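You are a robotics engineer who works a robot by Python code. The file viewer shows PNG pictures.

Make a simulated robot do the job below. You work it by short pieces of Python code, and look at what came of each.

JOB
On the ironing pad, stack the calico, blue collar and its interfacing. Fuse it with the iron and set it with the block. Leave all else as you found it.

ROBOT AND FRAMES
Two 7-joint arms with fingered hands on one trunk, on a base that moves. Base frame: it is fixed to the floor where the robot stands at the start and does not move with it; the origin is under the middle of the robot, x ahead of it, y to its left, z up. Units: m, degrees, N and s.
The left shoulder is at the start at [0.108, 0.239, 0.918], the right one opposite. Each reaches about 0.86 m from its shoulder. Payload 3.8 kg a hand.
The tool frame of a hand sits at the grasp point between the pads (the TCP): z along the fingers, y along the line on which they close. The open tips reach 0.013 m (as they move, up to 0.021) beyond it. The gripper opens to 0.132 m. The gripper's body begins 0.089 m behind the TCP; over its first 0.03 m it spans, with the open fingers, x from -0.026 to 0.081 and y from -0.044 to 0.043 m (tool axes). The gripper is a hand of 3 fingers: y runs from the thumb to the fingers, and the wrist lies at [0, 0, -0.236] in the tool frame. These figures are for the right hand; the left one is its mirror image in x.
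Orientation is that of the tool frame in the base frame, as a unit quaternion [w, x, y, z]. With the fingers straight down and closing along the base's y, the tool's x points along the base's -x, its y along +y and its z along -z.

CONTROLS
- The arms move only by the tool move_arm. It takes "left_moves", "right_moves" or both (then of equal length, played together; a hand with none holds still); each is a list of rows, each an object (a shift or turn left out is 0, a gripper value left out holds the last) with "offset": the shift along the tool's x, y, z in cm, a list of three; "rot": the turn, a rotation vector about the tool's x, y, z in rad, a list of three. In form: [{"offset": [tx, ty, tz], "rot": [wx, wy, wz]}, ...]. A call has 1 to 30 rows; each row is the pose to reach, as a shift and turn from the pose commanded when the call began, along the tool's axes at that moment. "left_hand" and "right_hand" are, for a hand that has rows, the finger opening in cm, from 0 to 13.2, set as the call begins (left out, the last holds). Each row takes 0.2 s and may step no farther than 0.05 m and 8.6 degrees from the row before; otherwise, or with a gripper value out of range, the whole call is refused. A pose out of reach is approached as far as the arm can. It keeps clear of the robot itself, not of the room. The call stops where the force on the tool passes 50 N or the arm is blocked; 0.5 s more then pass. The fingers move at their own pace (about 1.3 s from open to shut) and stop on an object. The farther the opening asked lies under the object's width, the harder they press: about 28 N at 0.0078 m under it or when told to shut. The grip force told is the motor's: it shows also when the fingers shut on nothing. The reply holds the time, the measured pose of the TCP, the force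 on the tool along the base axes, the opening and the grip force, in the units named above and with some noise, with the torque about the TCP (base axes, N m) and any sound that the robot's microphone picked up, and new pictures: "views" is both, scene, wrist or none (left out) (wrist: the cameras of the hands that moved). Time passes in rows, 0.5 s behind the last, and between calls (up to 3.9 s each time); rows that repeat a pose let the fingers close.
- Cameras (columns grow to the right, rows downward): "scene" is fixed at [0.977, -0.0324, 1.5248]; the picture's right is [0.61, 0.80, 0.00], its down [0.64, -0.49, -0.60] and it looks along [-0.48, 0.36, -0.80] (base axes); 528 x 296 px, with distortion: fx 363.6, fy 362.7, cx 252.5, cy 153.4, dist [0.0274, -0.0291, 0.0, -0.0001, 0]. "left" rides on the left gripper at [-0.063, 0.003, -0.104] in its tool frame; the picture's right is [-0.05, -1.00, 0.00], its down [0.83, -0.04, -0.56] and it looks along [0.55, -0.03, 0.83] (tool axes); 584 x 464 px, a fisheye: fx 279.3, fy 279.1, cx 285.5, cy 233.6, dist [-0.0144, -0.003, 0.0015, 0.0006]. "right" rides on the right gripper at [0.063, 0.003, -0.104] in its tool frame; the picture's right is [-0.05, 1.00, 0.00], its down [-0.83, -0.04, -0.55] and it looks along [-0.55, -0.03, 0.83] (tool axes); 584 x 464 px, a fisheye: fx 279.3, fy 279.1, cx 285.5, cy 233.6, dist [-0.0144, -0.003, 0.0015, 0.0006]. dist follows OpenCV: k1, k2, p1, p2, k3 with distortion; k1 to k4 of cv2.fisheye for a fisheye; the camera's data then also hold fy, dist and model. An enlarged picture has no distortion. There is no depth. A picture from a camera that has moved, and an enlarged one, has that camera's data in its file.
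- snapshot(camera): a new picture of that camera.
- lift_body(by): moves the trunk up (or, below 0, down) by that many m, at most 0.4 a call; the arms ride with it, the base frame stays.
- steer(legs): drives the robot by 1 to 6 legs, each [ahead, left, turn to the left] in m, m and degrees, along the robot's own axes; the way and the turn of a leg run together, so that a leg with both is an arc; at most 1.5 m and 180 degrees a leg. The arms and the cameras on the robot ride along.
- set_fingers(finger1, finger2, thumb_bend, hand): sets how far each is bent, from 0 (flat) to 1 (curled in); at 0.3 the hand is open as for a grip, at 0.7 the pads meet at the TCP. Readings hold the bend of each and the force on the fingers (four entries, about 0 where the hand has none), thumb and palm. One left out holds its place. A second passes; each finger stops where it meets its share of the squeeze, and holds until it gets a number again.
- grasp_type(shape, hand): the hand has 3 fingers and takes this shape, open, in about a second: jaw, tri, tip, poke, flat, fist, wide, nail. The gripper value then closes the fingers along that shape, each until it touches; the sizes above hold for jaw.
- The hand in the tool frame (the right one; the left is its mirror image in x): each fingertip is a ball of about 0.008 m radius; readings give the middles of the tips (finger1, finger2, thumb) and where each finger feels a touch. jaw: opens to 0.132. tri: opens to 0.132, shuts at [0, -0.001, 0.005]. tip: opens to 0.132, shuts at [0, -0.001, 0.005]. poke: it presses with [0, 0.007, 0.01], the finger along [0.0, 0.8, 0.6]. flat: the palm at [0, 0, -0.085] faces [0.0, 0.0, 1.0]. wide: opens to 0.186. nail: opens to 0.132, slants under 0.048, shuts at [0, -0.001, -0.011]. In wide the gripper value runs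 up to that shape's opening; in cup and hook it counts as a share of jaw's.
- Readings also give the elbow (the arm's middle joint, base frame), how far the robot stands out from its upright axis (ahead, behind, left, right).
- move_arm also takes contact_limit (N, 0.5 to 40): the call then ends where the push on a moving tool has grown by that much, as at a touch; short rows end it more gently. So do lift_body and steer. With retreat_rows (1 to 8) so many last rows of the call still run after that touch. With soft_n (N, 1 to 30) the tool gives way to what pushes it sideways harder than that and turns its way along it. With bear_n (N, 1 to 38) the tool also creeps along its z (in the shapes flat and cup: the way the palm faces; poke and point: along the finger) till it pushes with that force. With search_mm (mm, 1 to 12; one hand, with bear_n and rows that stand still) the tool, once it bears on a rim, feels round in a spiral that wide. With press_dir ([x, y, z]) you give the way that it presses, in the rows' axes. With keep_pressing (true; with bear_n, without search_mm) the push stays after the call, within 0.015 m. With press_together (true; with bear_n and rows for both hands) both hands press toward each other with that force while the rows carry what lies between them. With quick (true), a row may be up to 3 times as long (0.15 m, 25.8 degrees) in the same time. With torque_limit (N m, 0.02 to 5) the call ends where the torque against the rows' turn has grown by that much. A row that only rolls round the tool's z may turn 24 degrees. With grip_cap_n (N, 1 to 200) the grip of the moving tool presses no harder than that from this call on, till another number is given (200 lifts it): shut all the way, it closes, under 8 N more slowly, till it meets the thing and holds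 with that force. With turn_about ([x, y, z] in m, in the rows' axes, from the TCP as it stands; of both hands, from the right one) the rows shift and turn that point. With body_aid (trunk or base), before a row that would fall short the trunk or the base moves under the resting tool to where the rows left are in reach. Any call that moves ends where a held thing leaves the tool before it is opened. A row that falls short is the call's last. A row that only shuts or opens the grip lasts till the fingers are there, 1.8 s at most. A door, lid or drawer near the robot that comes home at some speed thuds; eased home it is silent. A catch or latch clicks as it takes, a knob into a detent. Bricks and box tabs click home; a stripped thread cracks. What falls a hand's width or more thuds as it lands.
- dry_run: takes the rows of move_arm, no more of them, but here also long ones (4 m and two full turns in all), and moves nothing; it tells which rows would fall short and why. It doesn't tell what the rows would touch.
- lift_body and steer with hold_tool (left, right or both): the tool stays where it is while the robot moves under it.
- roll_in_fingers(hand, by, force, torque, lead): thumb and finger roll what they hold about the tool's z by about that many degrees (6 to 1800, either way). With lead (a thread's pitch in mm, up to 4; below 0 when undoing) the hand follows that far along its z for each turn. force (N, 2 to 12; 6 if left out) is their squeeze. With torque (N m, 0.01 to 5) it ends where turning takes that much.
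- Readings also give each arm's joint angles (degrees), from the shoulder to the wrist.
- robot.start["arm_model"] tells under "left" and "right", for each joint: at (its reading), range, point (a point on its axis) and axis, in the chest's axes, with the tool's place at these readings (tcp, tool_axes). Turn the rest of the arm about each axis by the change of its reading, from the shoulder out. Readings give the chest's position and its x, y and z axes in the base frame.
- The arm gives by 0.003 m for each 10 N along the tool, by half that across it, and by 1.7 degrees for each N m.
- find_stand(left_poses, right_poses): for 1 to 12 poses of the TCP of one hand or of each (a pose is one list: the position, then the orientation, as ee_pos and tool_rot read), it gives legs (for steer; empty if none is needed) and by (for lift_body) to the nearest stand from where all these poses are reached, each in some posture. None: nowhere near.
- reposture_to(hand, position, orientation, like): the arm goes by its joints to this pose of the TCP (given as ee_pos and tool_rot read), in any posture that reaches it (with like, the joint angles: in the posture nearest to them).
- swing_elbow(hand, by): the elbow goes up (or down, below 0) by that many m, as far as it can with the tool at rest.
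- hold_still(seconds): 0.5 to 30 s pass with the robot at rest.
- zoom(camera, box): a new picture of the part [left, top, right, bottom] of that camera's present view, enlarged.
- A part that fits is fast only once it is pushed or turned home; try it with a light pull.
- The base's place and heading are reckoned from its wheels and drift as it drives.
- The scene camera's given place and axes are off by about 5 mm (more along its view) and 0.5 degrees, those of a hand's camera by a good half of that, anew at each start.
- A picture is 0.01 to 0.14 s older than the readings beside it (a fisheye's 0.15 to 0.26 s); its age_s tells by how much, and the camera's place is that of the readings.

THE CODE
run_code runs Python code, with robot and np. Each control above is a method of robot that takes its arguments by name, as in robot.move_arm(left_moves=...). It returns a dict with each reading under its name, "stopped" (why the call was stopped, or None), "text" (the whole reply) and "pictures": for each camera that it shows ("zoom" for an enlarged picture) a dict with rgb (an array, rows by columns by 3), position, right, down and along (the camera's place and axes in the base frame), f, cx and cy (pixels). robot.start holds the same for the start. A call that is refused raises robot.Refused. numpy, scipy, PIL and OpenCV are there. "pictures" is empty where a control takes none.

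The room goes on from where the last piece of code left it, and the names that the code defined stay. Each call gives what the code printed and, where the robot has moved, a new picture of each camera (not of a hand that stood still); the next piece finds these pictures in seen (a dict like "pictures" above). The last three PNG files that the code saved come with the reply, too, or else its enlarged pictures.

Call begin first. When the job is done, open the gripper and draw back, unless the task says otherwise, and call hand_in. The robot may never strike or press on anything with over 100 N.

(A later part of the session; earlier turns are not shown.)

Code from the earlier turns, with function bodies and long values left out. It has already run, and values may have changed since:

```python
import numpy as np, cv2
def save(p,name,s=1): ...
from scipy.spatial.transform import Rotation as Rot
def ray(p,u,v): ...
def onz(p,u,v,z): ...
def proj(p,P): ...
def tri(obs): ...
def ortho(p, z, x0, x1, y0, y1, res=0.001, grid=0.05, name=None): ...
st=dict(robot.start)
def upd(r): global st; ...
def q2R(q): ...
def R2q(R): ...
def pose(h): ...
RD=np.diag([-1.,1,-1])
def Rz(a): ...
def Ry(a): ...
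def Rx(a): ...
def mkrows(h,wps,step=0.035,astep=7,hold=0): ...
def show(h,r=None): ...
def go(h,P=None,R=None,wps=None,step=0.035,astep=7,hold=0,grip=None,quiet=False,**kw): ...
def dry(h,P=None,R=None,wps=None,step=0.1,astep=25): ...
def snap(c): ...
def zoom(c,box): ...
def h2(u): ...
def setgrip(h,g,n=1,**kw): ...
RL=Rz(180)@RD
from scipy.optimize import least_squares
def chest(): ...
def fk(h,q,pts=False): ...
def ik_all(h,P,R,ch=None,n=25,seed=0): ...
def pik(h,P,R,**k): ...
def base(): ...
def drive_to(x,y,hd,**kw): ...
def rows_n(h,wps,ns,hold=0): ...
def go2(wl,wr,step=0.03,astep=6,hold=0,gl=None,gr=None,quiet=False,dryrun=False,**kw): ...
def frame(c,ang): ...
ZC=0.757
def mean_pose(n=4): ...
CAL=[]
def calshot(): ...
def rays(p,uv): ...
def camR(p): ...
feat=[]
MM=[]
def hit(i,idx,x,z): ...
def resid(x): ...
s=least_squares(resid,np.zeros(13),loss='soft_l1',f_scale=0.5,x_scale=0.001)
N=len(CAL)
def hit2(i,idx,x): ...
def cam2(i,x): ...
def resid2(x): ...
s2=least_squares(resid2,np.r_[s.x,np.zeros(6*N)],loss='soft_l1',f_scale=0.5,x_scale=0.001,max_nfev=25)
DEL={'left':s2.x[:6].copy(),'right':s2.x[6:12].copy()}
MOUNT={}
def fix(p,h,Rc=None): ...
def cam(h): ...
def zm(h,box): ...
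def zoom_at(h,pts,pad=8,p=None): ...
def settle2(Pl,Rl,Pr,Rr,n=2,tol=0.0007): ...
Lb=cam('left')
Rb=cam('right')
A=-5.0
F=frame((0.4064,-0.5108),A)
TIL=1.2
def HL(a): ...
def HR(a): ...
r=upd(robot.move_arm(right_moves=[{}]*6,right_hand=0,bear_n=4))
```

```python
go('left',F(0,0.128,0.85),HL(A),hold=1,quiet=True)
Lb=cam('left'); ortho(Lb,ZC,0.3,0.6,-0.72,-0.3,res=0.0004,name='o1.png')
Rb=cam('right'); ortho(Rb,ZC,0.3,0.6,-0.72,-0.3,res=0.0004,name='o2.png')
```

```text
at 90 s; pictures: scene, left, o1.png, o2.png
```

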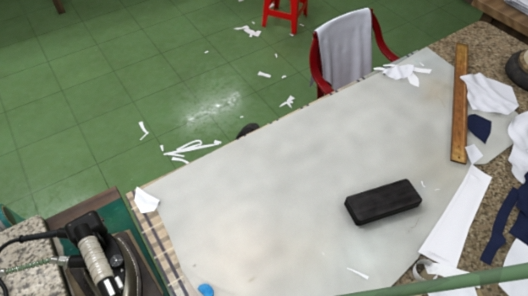

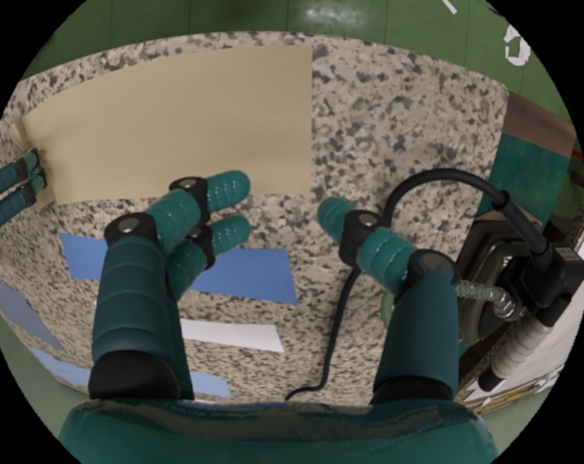

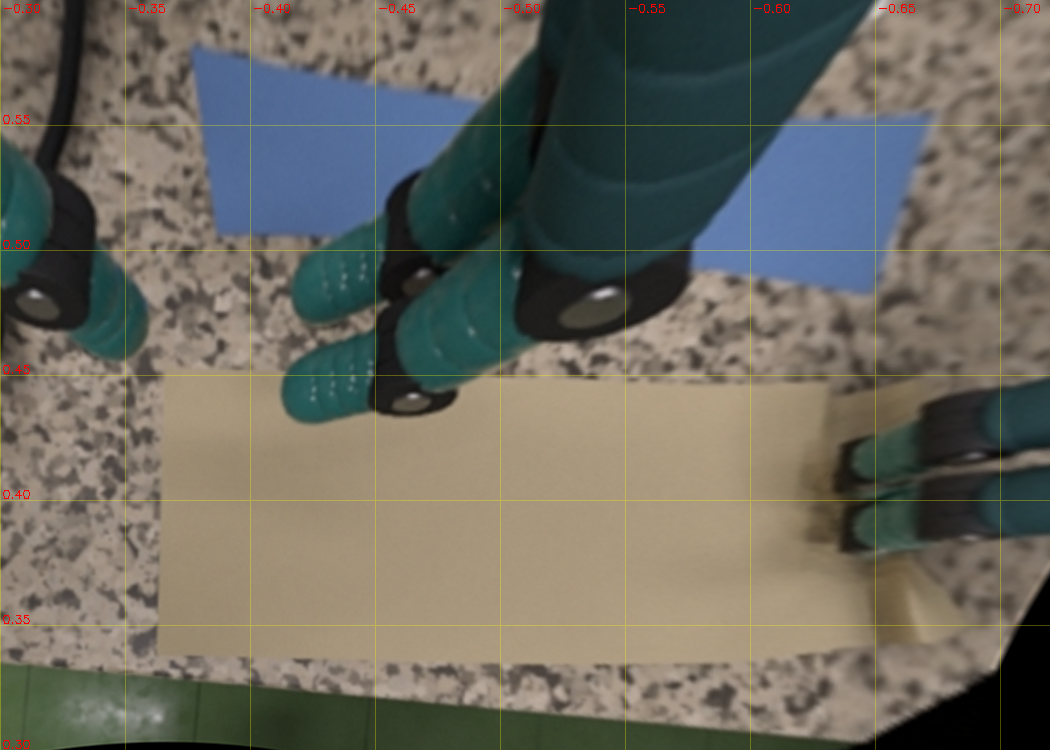

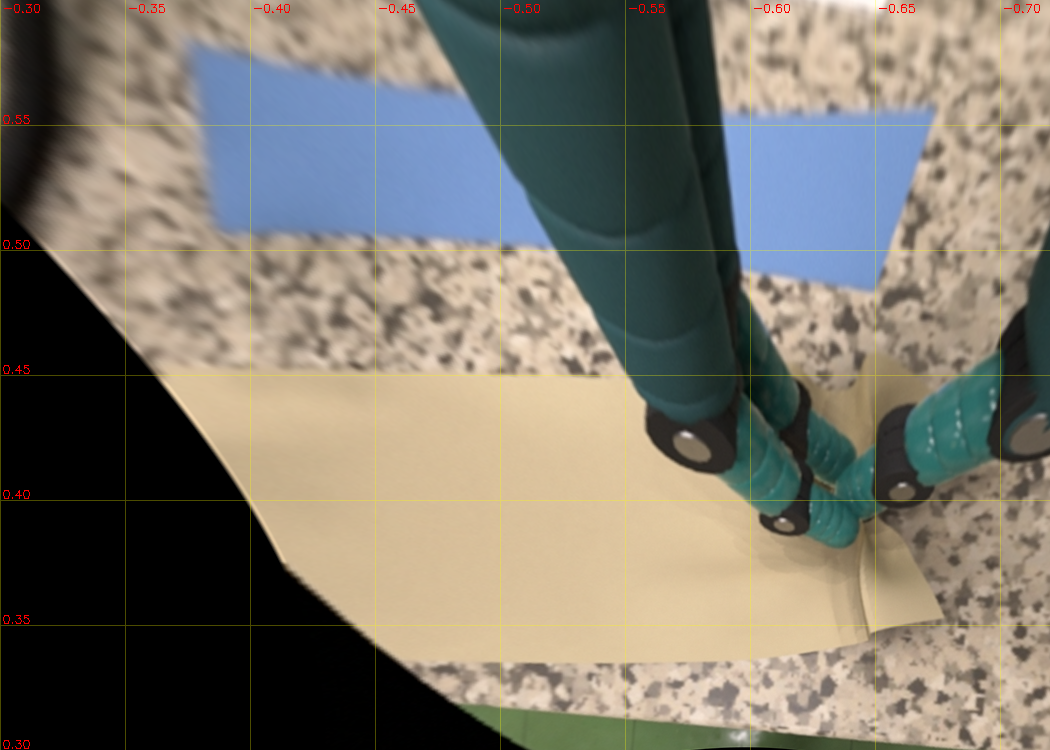

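```python
TIL=0.6
def settle(h,P,R,n=2,tol=0.0007):
    for i in range(n):
        if np.linalg.norm(pose(h)[0]-P)<tol: break
        go(h,P,R,quiet=True,hold=1)
P=np.array([0.394,-0.401,0.775])
go('left',P+[0,0,0.02],HL(-0.7),quiet=True); go('left',P,HL(-0.7),quiet=True,hold=1); settle('left',P,HL(-0.7))
r=upd(robot.move_arm(left_moves=[{}]*8,bear_n=4)); show('left',r)
rows=[{'offset':[0,0.9,0]}]+[{'offset':[0,1.8,0]}]*5
r=upd(robot.move_arm(left_moves=rows,left_hand=0,bear_n=4)); show('left',r); print(st['left_fingertips'])
save(zoom('left',[150,90,400,300]),'z1.png',1.5)
```

```text
t=94.0 left pos [ 0.3935 -0.4     0.7704] q [ 0.003  1.    -0.006  0.002] F [0.1, 0.1, 5.7] M [0.17, -0.02, -0.01] gap 0.0296 grip 0.1 stop None
t=95.8 left pos [ 0.3934 -0.418   0.7707] q [ 0.005  1.    -0.006  0.002] F [0.6, -0.9, 4.4] M [-0.03, 0.02, 0.01] gap 0.0 grip 19.3 stop None
[[-0.012, 0.0048, 0.0065], [0.012, 0.0052, 0.0072], [0.0001, -0.009, 0.0048]]
at 96 s; pictures: scene, left, z1.png
```

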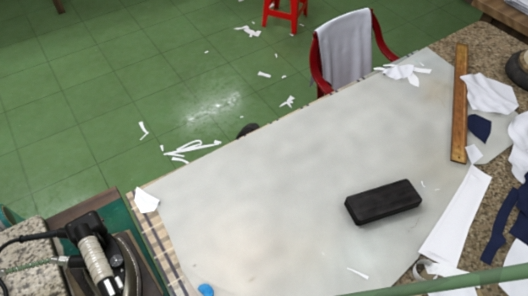

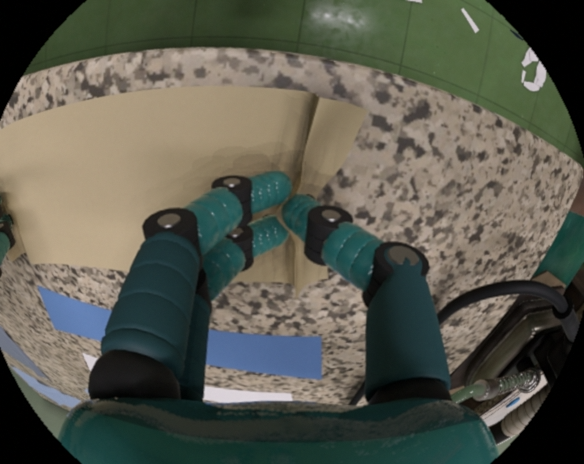

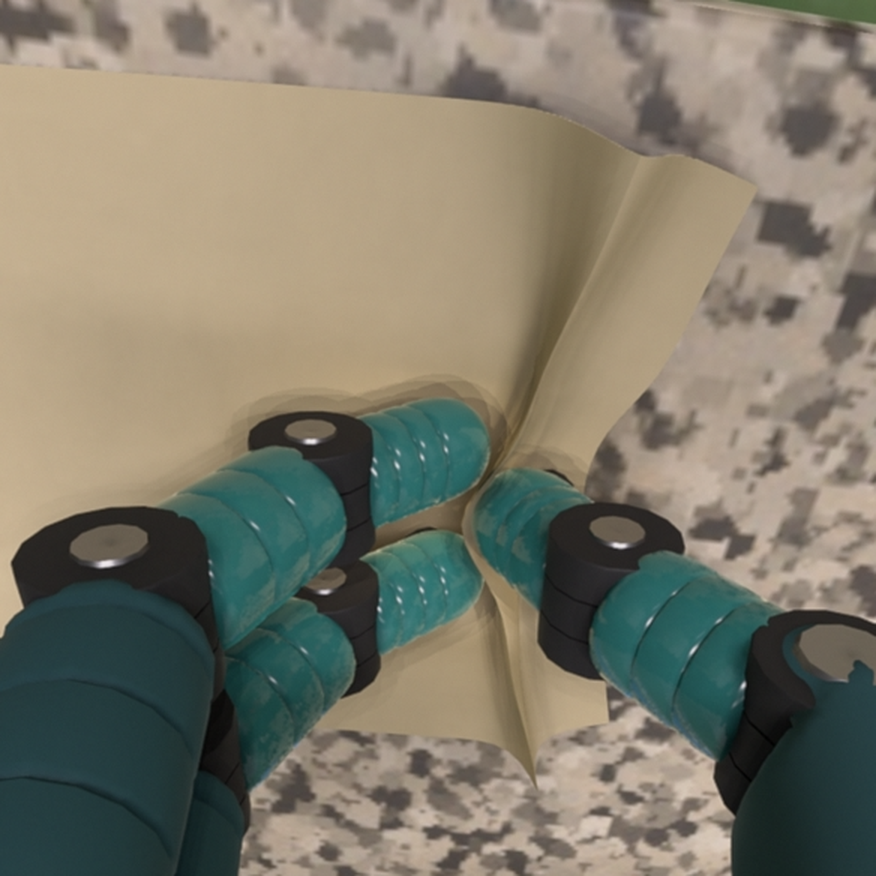

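```python
pl,Rl=pose('left'); pr,Rr=pose('right')
r=go2([(pl+[0,-0.001,0.05],Rl)],[(pr+[0,0.001,0.05],Rr)],step=0.008,hold=2)
print(st['left_fingertips'],st['right_fingertips'])
save(snap('left'),'l.png',2); save(snap('right'),'r.png',2)
```

```text
t=98.3 left pos [ 0.3922 -0.4195  0.8169] q [ 0.003  1.    -0.007  0.001] F [0.5, -0.1, -0.6] M [-0.01, 0.01, 0.02] gap 0.0 grip 27.9 stop None
t=98.3 right pos [ 0.3946 -0.6365  0.8192] q [0.    0.043 0.999 0.011] F [0.0, 0.4, 0.2] M [0.02, 0.02, -0.02] gap 0.0 grip 28.1 stop None
[[-0.0115, 0.0032, 0.0058], [0.0113, 0.0033, 0.0053], [-0.0001, -0.0046, 0.0041]] [[0.0124, 0.0015, 0.0046], [-0.0124, 0.0047, 0.0049], [-0.0002, -0.0056, 0.0027]]
at 98 s; pictures: scene, right, left, l.png, r.png
```

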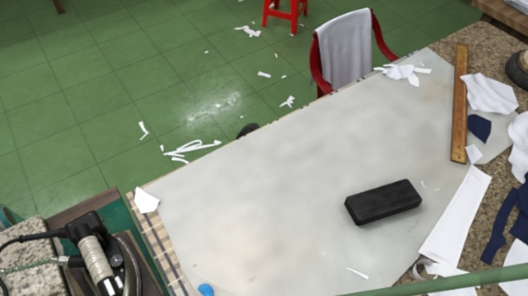

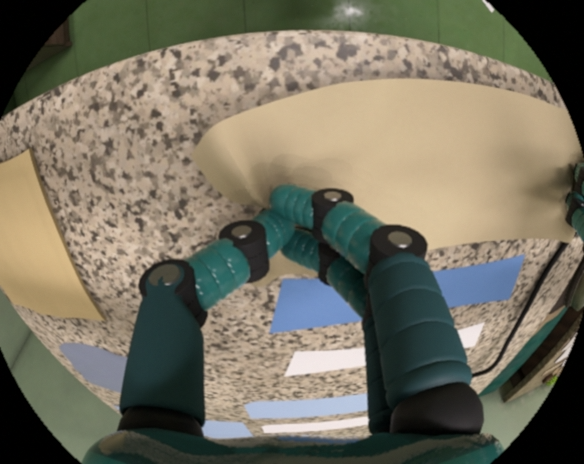

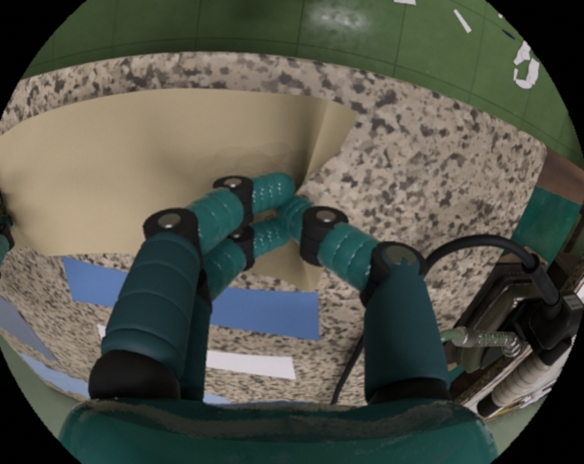

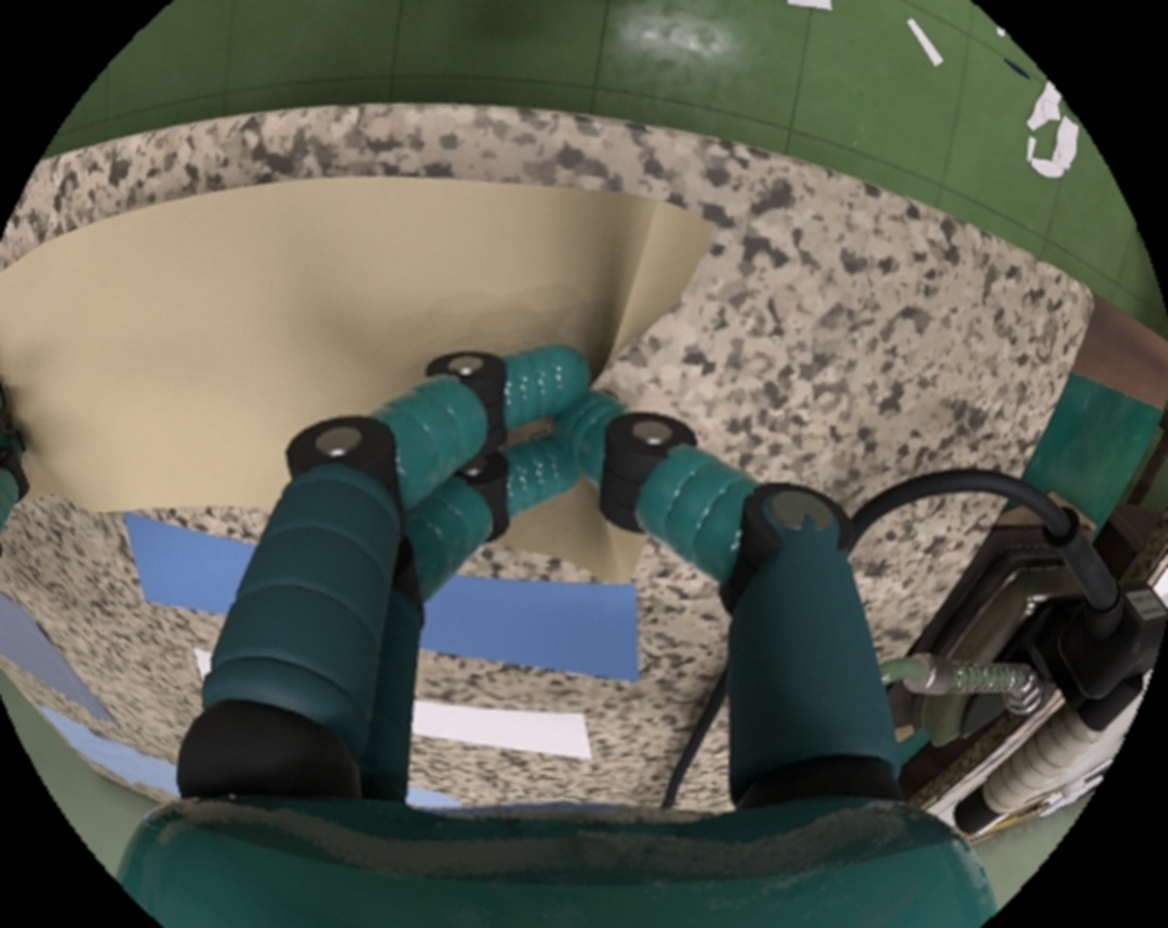

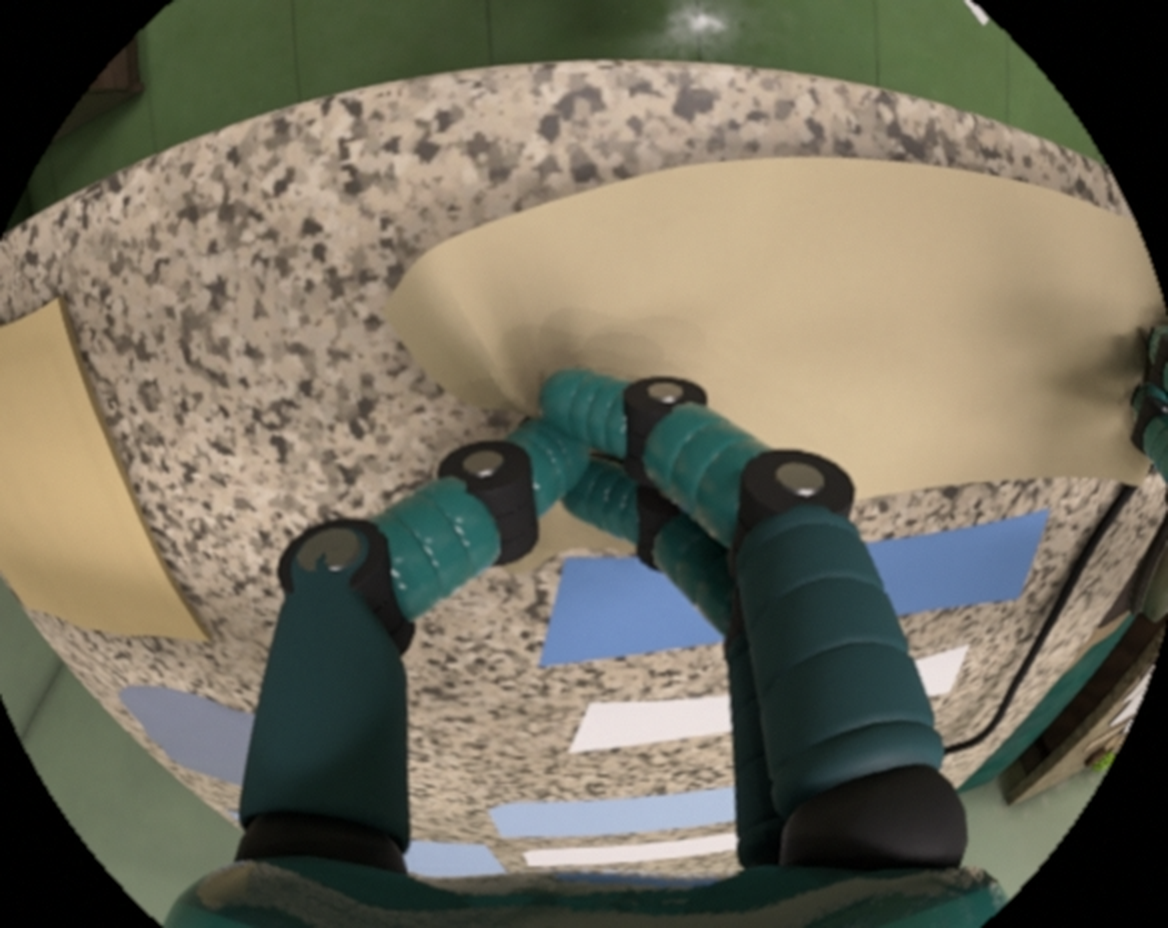

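```python
def pair(c,ang,half,z,dl=0,dr=0):
    f=frame(c,ang); return [(f(0,half,z),HL(ang+dl))],[(f(0,-half,z),HR(ang+dr))]
r=go2(*pair((0.394,-0.528),-2.5,0.110,1.02,0,-2),step=0.015,hold=1)
r=upd(robot.steer(legs=[[0,0.62,0],[0.10,0.13,0]])); print(st['robot x, y, heading'],st['stopped']); show('left'); show('right')
```

```text
t=101.5 left pos [ 0.4019 -0.417   1.0213] q [ 0.008  1.    -0.019 -0.001] F [0.1, 0.5, 0.6] M [0.02, -0.02, 0.01] gap 0.0 grip 27.7 stop None
t=101.5 right pos [ 0.3874 -0.6349  1.0207] q [0.001 0.038 0.999 0.005] F [0.2, -0.3, 0.1] M [0.03, -0.01, 0.0] gap 0.0 grip 28.6 stop None
[0.1133, 0.2514, -5.2] None
t=109.3 left pos [0.5669 0.3102 1.0204] q [ 0.008  1.    -0.025 -0.001] F [0.5, 0.5, 0.5] M [-0.01, 0.01, 0.0] gap 0.0 grip 27.5 stop None
t=109.3 right pos [0.5522 0.0925 1.0196] q [0.    0.043 0.999 0.004] F [0.4, 0.1, -0.4] M [0.01, -0.03, 0.0] gap 0.0 grip 28.2 stop None
at 109 s; pictures: scene, right, left
```

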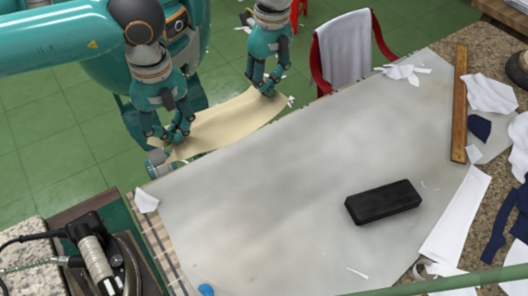

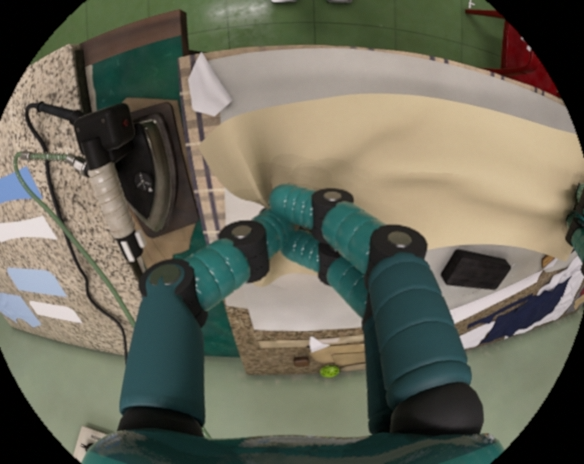

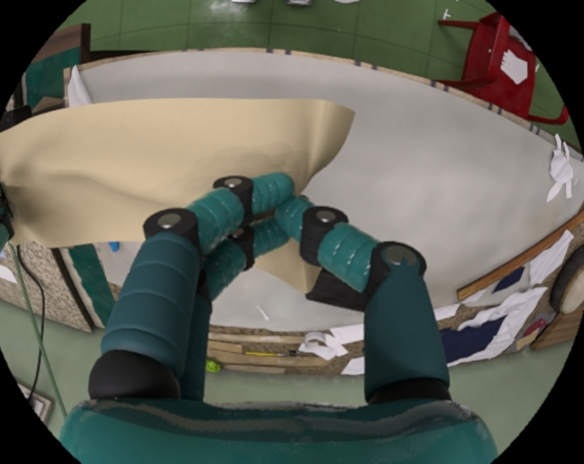

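```python
C=(0.615,0.28); AP=-4.8
r=go2(*pair(C,AP,0.110,0.93,0,-2),step=0.015,quiet=True)
r=go2(*pair(C,AP,0.111,0.825,0,-2),step=0.012,hold=2)
save(zoom('scene',[170,110,390,270]),'z1.png',2)
```

```text
t=114.0 left pos [0.6259 0.3944 0.8237] q [ 0.006  0.999 -0.043  0.002] F [-0.2, 0.5, -0.3] M [-0.03, 0.02, 0.01] gap 0.0 grip 28.1 stop None
t=114.0 right pos [0.603  0.1679 0.8254] q [0.001 0.06  0.998 0.004] F [-0.1, -0.1, -0.9] M [0.02, 0.0, -0.03] gap 0.0 grip 27.6 stop None
at 114 s; pictures: scene, right, left, z1.png
```

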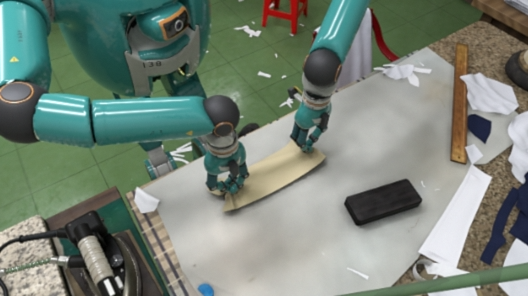

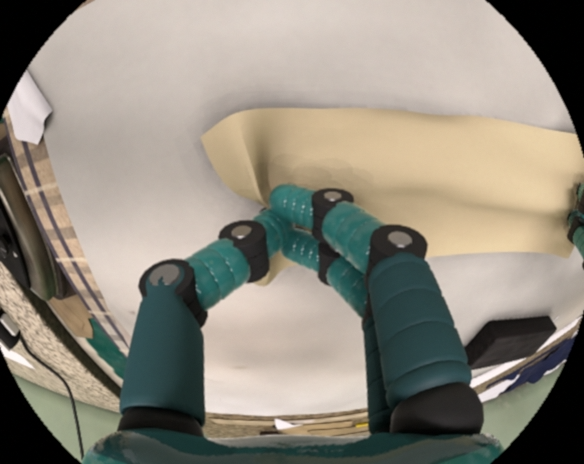

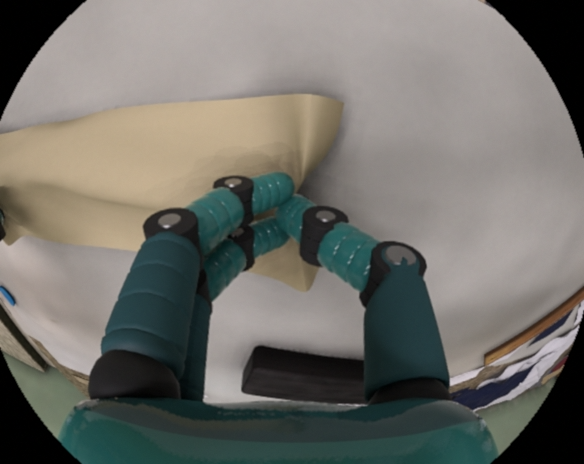

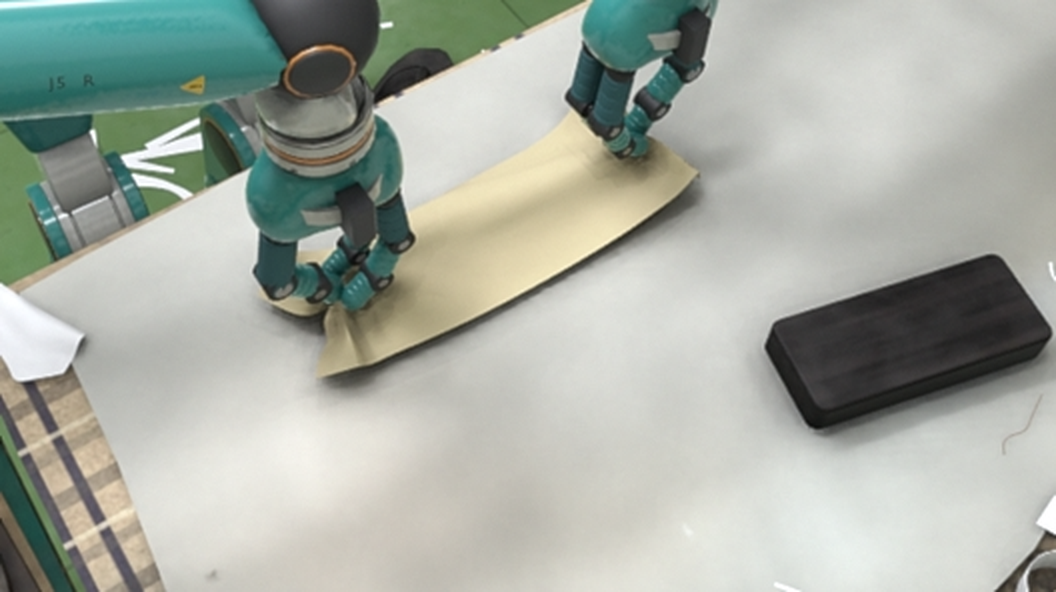

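```python
r=go2(*pair(C,AP,0.112,0.78,0,-2),step=0.003,contact_limit=2.5)
r=upd(robot.hold_still(seconds=0.5)); show('left'); show('right')
save(zoom('scene',[190,120,350,240]),'z1.png',2)
```

```text
t=117.0 left pos [0.6258 0.3921 0.7998] q [ 0.006  0.999 -0.043  0.002] F [0.6, 0.3, 0.4] M [-0.03, 0.0, 0.01] gap 0.0 grip 27.8 stop stopped in row 11 (left hand): the force on the tool changed by as much as was asked; the commanded pose now lies on the row's line, as far along as the tool got
t=117.0 right pos [0.6059 0.1696 0.8015] q [0.001 0.06  0.998 0.004] F [1.0, 0.4, 1.1] M [0.0, -0.01, 0.0] gap 0.0 grip 27.9 stop stopped in row 11 (left hand): the force on the tool changed by as much as was asked; the commanded pose now lies on the row's line, as far along as the tool got
t=117.5 left pos [0.6259 0.3922 0.7999] q [ 0.003  0.999 -0.038 -0.001] F [0.2, -0.1, 0.4] M [0.01, -0.02, 0.01] gap 0.0 grip 28.6 stop None
t=117.5 right pos [0.6059 0.1696 0.8017] q [0.001 0.06  0.998 0.004] F [-1.2, 0.9, 0.4] M [0.01, 0.03, 0.02] gap 0.0 grip 28.1 stop None
at 118 s; pictures: scene, right, left, z1.png
```

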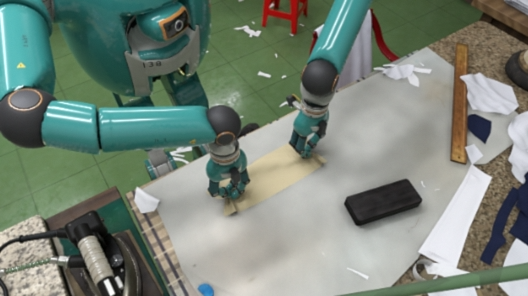

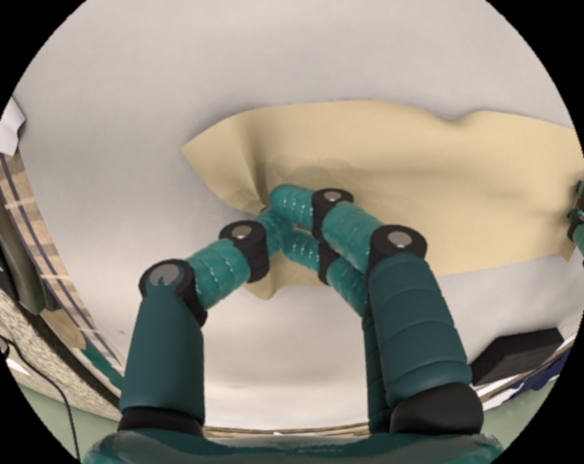

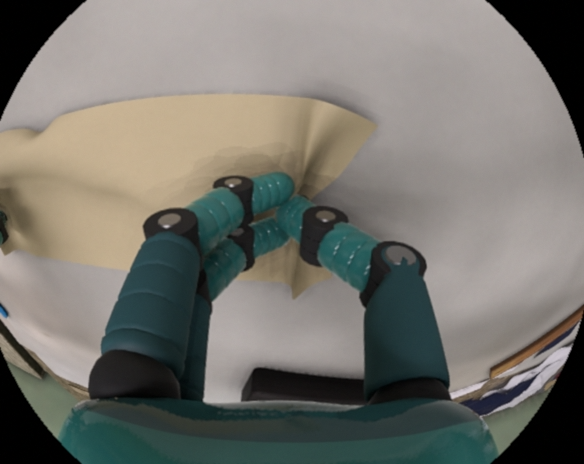

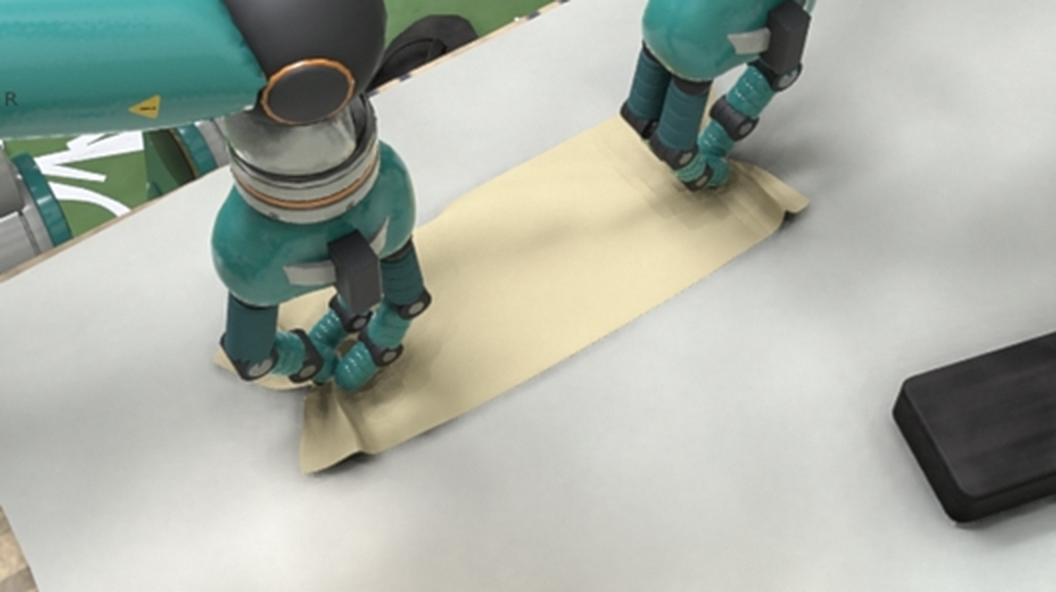

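```python
ZP=0.786
rows=[{'offset':[0,-0.9,-0.1]}]+[{'offset':[0,-1.8,-0.1]}]*3
r=upd(robot.move_arm(left_moves=rows,right_moves=rows,left_hand=3.0,right_hand=3.0)); show('left',r); show('right')
save(zoom('scene',[190,120,350,240]),'z1.png',2)
r=go2(*pair(C,AP,0.13,0.84),step=0.01,quiet=True)
r=go2(*pair((0.58,0.28),AP,0.17,0.98),step=0.03,hold=2,quiet=True)
save(zoom('scene',[190,120,350,240]),'z2.png',2)
```

```text
t=118.7 left pos [0.6251 0.4087 0.801 ] q [ 0.003  0.999 -0.038 -0.001] F [-0.9, -0.8, -0.1] M [0.01, 0.0, 0.0] gap 0.03 grip 0.1 stop None
t=118.7 right pos [0.6035 0.1506 0.8011] q [0.001 0.06  0.998 0.004] F [-0.4, 0.1, -0.7] M [0.01, 0.02, -0.02] gap 0.0308 grip 0.1 stop None
at 122 s; pictures: scene, right, left, z1.png, z2.png
```

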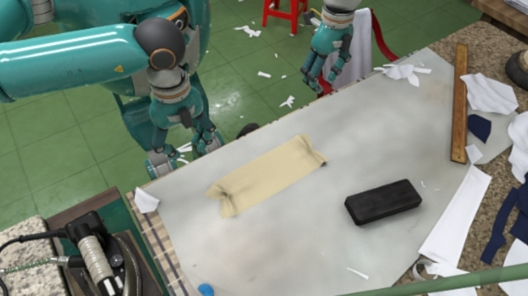

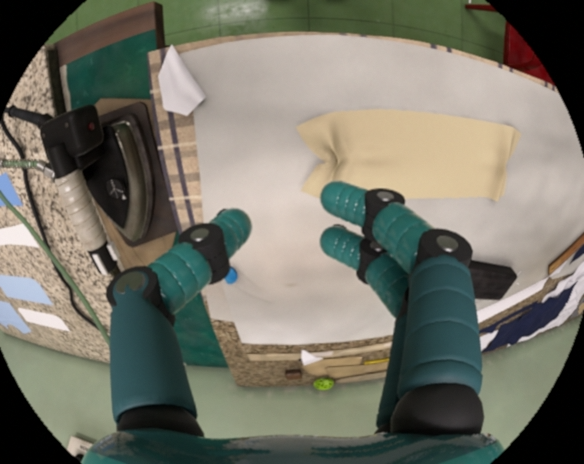

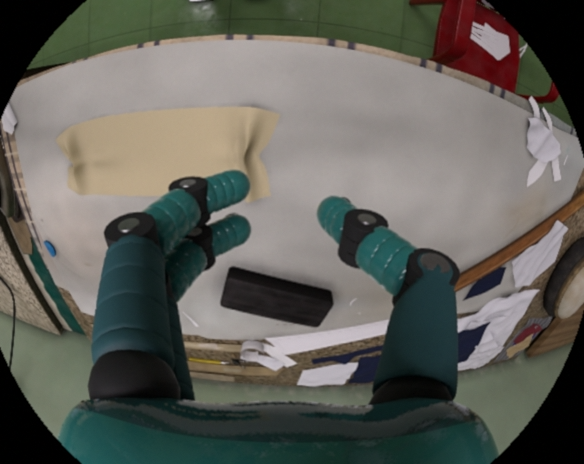

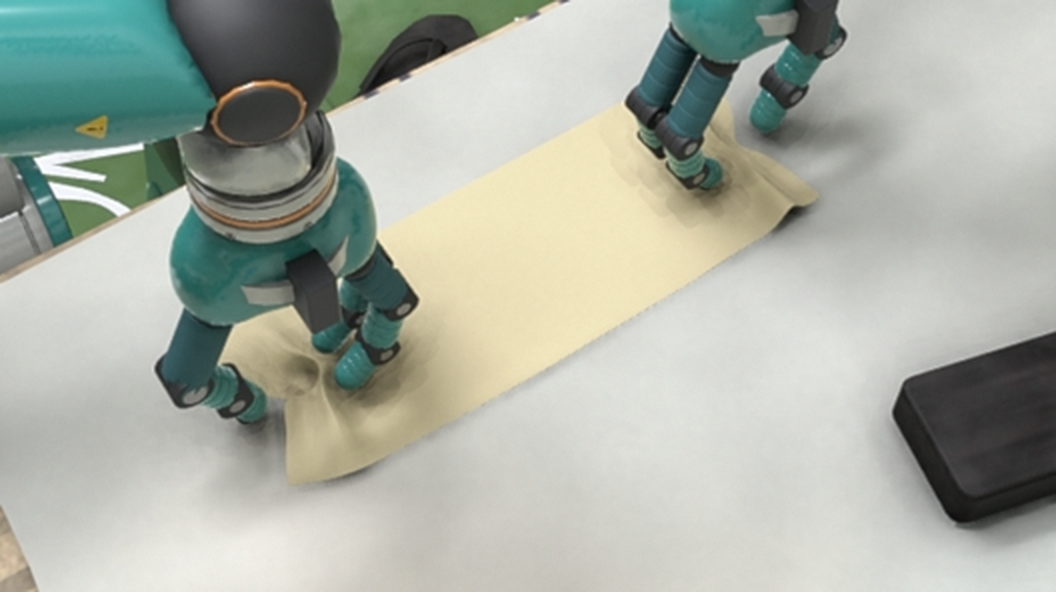

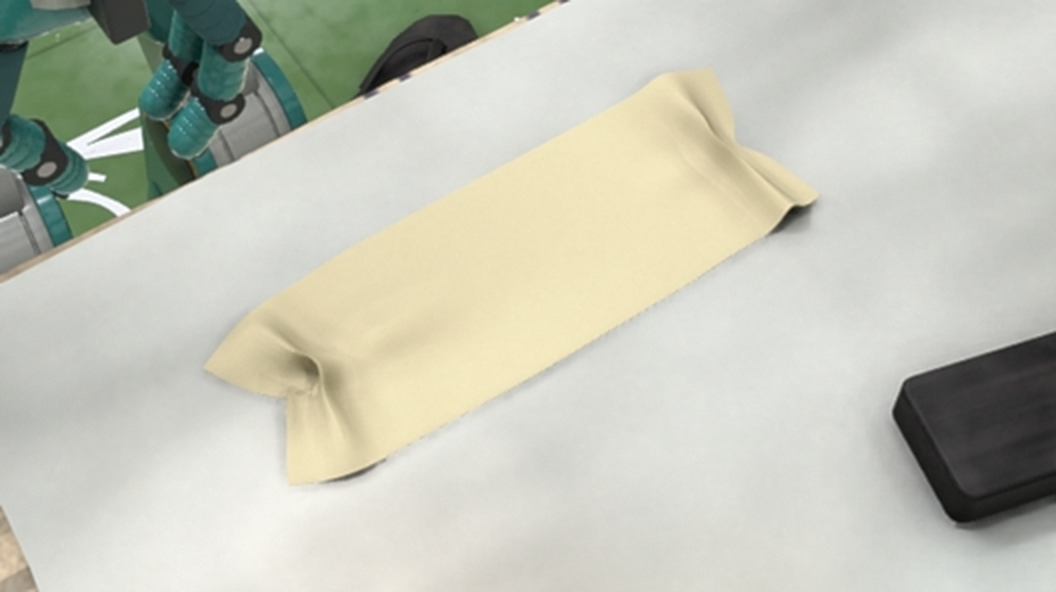

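```python
FP=frame(C,AP)
def box(F,dx0,dx1,dy0,dy1,z): return [F(a,b,z) for a in(dx0,dx1) for b in(dy0,dy1)]
zr=zoom_at('right',box(FP,-0.07,0.07,-0.18,-0.06,ZP)); zl=zoom_at('left',box(FP,-0.07,0.07,0.06,0.18,ZP))
ortho(zr,ZP,0.52,0.69,0.08,0.25,res=0.0002,grid=0.01,name='o1.png'); ortho(zl,ZP,0.54,0.71,0.31,0.48,res=0.0002,grid=0.01,name='o2.png')
save(zoom('scene',[200,175,250,222]),'z1.png',2)
```

```text
at 122 s; pictures: o1.png, o2.png, z1.png
```

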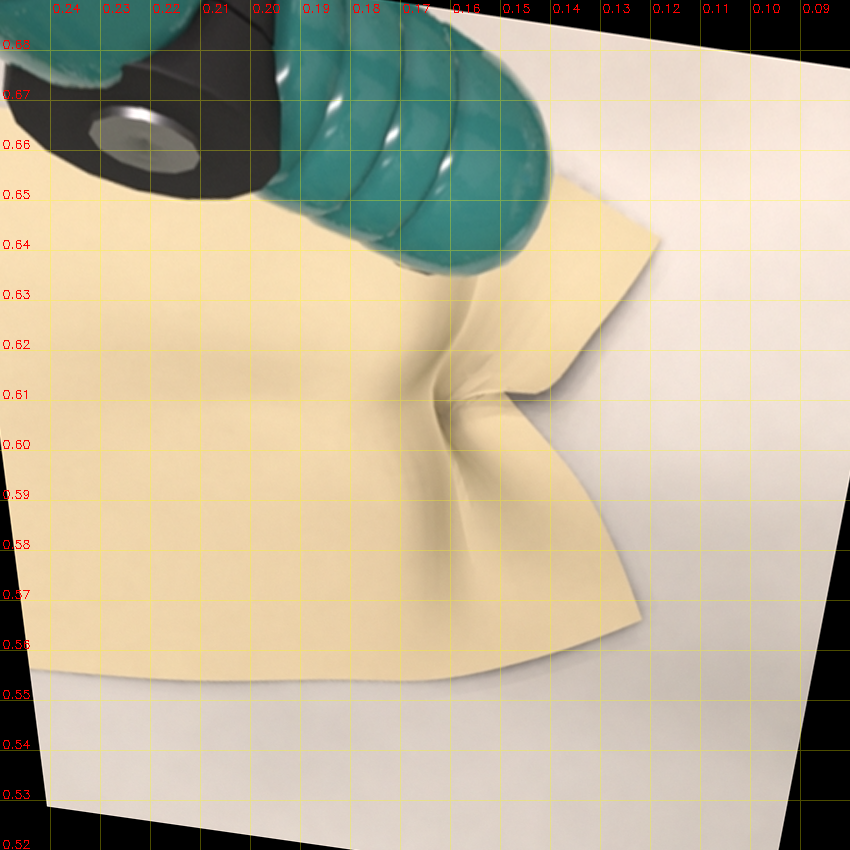

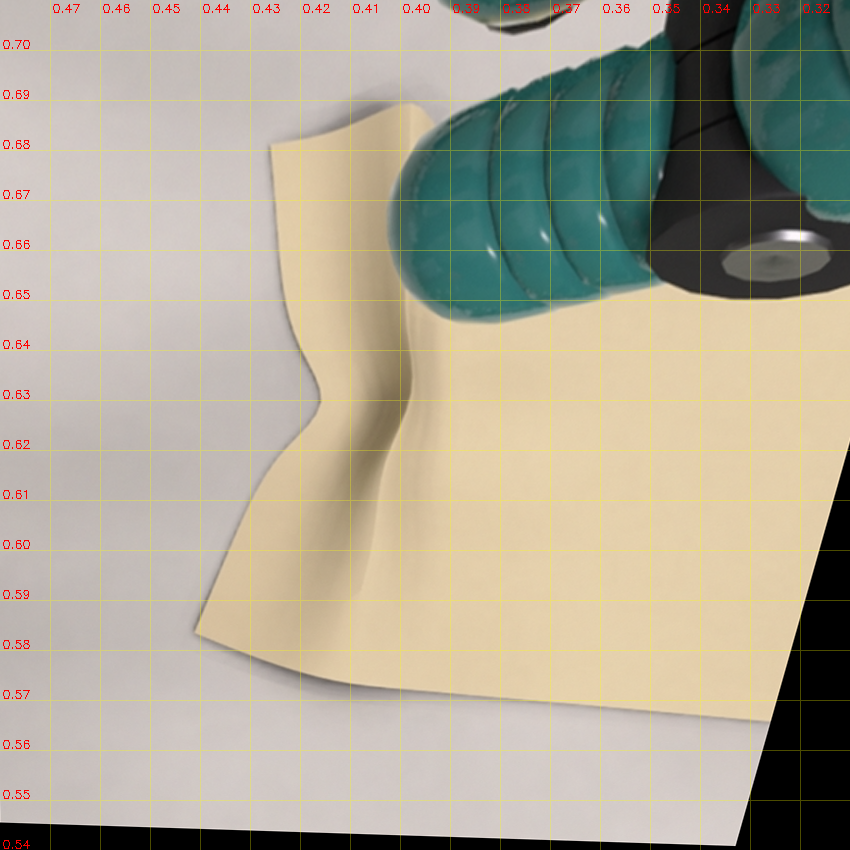

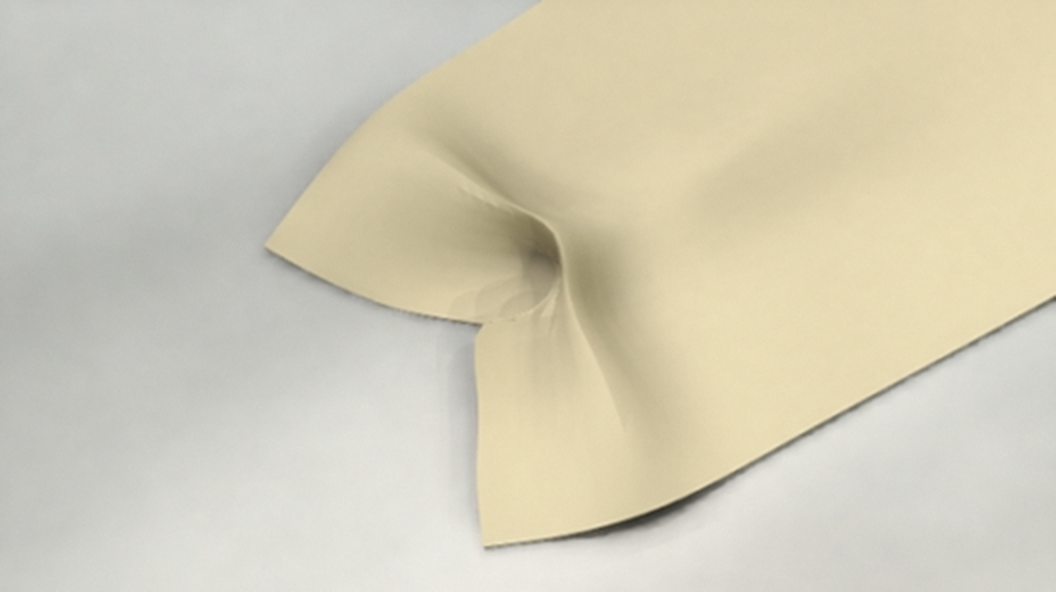

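```python
P=np.array([0.633,0.411-0.024,0.806])
go('left',P+[0,0,0.03],HL(AP),quiet=True,grip=3.0); go('left',P,HL(AP),quiet=True,hold=1,step=0.01); settle('left',P,HL(AP))
r=upd(robot.move_arm(left_moves=[{}]*6,bear_n=3)); show('left',r)
save(zoom('left',[180,80,420,320]),'z1.png',1.5)
rows=[{'offset':[0,-0.7,0]}]+[{'offset':[0,-1.3,0]}]*3
r=upd(robot.move_arm(left_moves=rows,left_hand=5.6,bear_n=3)); show('left',r)
save(zoom('left',[180,80,420,320]),'z2.png',1.5)
go('left',pose('left')[0]+[0,0,0.02],step=0.007,quiet=True); go('left',FP(-0.03,0.17,0.95),HL(AP),quiet=True,hold=1)
save(zoom('scene',[190,120,350,240]),'z3.png',2)
```

```text
t=126.6 left pos [0.6328 0.3854 0.7991] q [ 0.004  0.999 -0.042  0.   ] F [-0.6, 0.9, 2.6] M [0.06, 0.02, 0.03] gap 0.03 grip 0.0 stop None
t=127.9 left pos [0.6342 0.399  0.8001] q [ 0.006  0.999 -0.044 -0.001] F [-0.2, 0.8, 1.0] M [0.02, 0.01, -0.02] gap 0.049 grip 9.3 stop None
at 131 s; pictures: scene, left, z1.png, z2.png, z3.png
```

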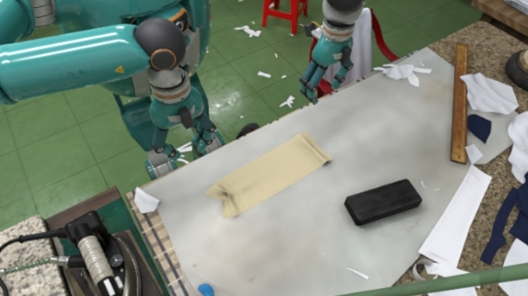

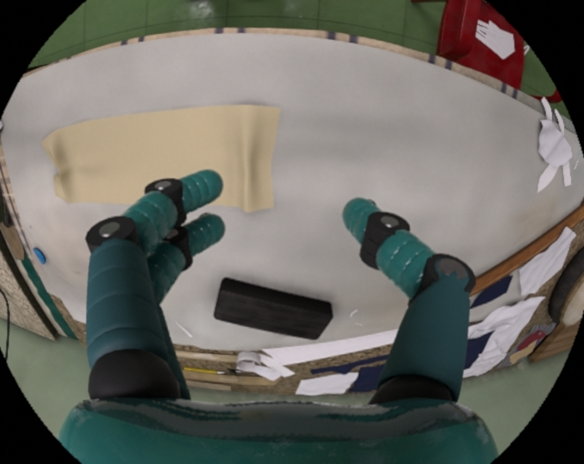

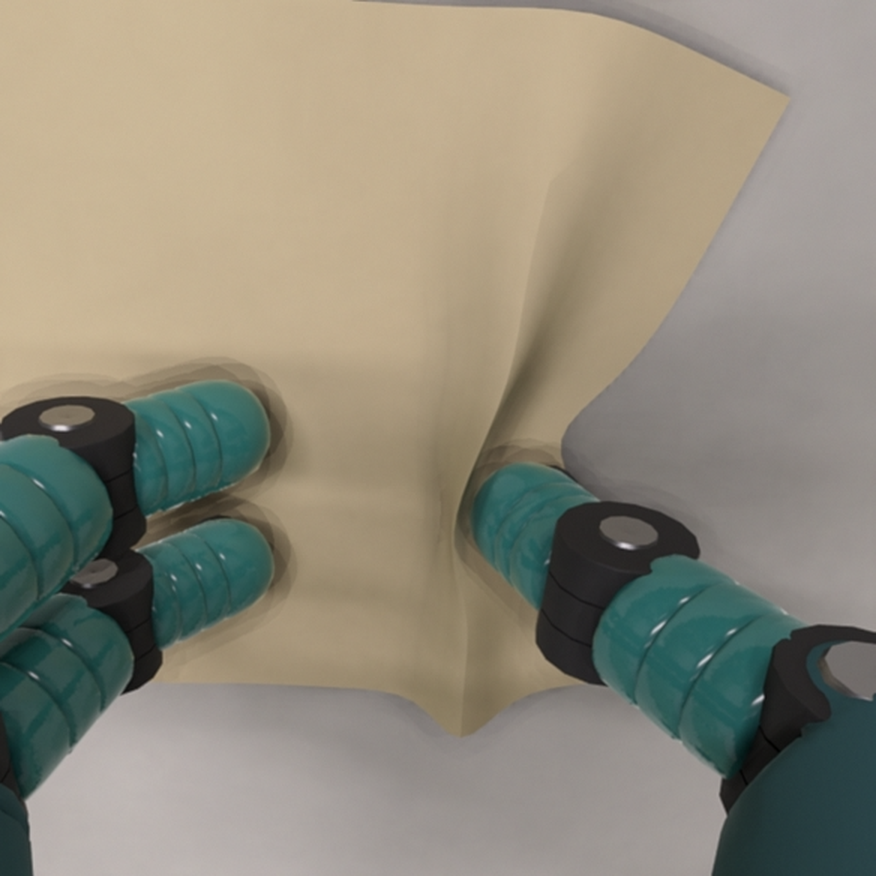

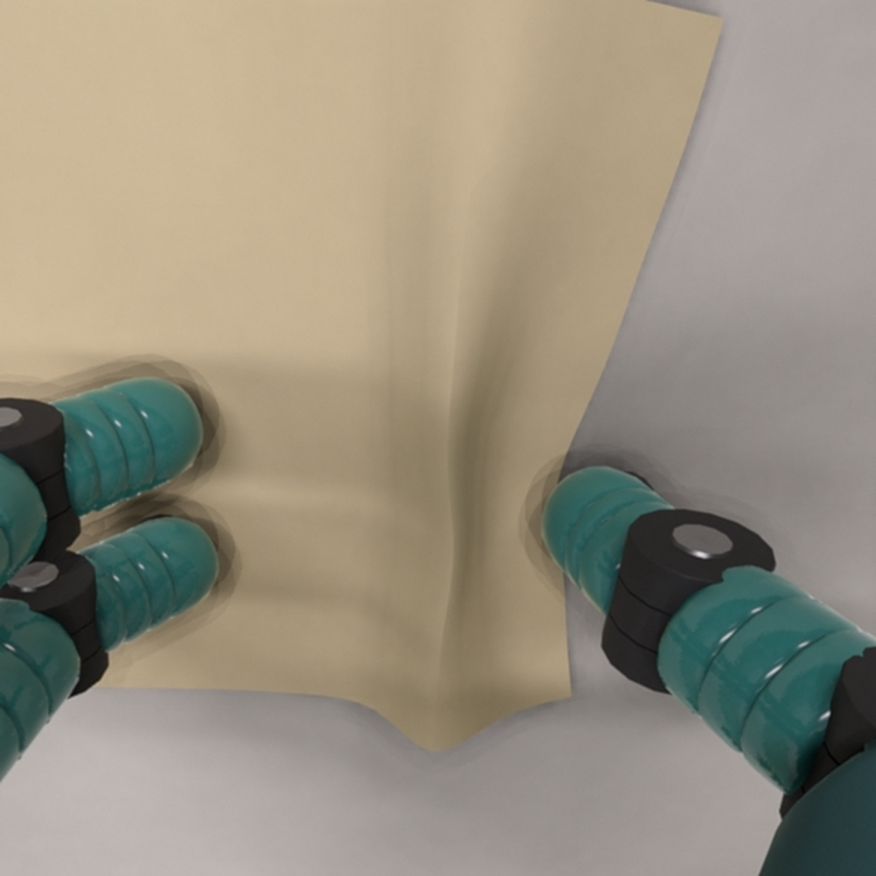

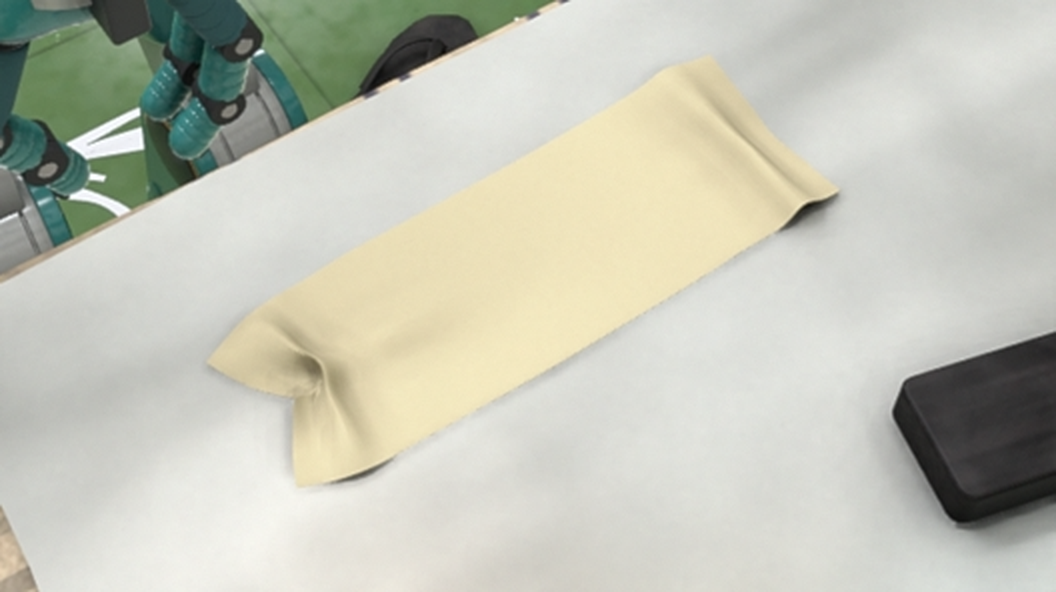

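```python
def spread(h,Pthumb,ang,g0=3.0,g1=6.5,f=3,z=ZP+0.0135,n=3):
    R=HL(ang) if h=='left' else HR(ang)
    P=np.array([Pthumb[0],Pthumb[1],z+0.006])+R[:,1]*(g0/200+0.0088); P[2]=z+0.006
    go(h,P+[0,0,0.03],R,quiet=True,grip=g0,hold=1); go(h,P,R,quiet=True,hold=1,step=0.01); settle(h,P,R)
    r=upd(robot.move_arm(**{h+'_moves':[{}]*7},bear_n=f)); show(h,r)
    d=(g1-g0)/2
    rows=[{'offset':[0,-d*(i+1)/n,0]} for i in range(n)]; rows+=[rows[-1]]*3
    r=upd(robot.move_arm(**{h+'_moves':rows,h+'_hand':g1},bear_n=f)); show(h,r)
def up(h,dz=0.02,then=None,R=None):
    go(h,pose(h)[0]+[0,0,dz],step=0.007,quiet=True)
    if then is not None: go(h,then,R,quiet=True,hold=1)
spread('right',(0.607,0.157),AP,3.0,6.5,n=2)
save(zoom('right',[150,80,420,320]),'z2.png',1.5)
up('right',then=FP(-0.05,-0.17,0.98),R=HR(AP))
save(zoom('scene',[190,120,350,240]),'z3.png',2)
```

```text
t=136.3 right pos [0.6088 0.1794 0.7997] q [-0.001  0.043  0.999  0.004] F [-0.1, -0.6, 3.7] M [-0.12, 0.02, -0.03] gap 0.0307 grip 0.1 stop None
t=137.8 right pos [0.6074 0.1639 0.8001] q [-0.001  0.042  0.999  0.006] F [1.2, 0.8, 5.2] M [0.03, -0.02, 0.01] gap 0.0664 grip 0.1 stop None
at 141 s; pictures: scene, right, z2.png, z3.png
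```

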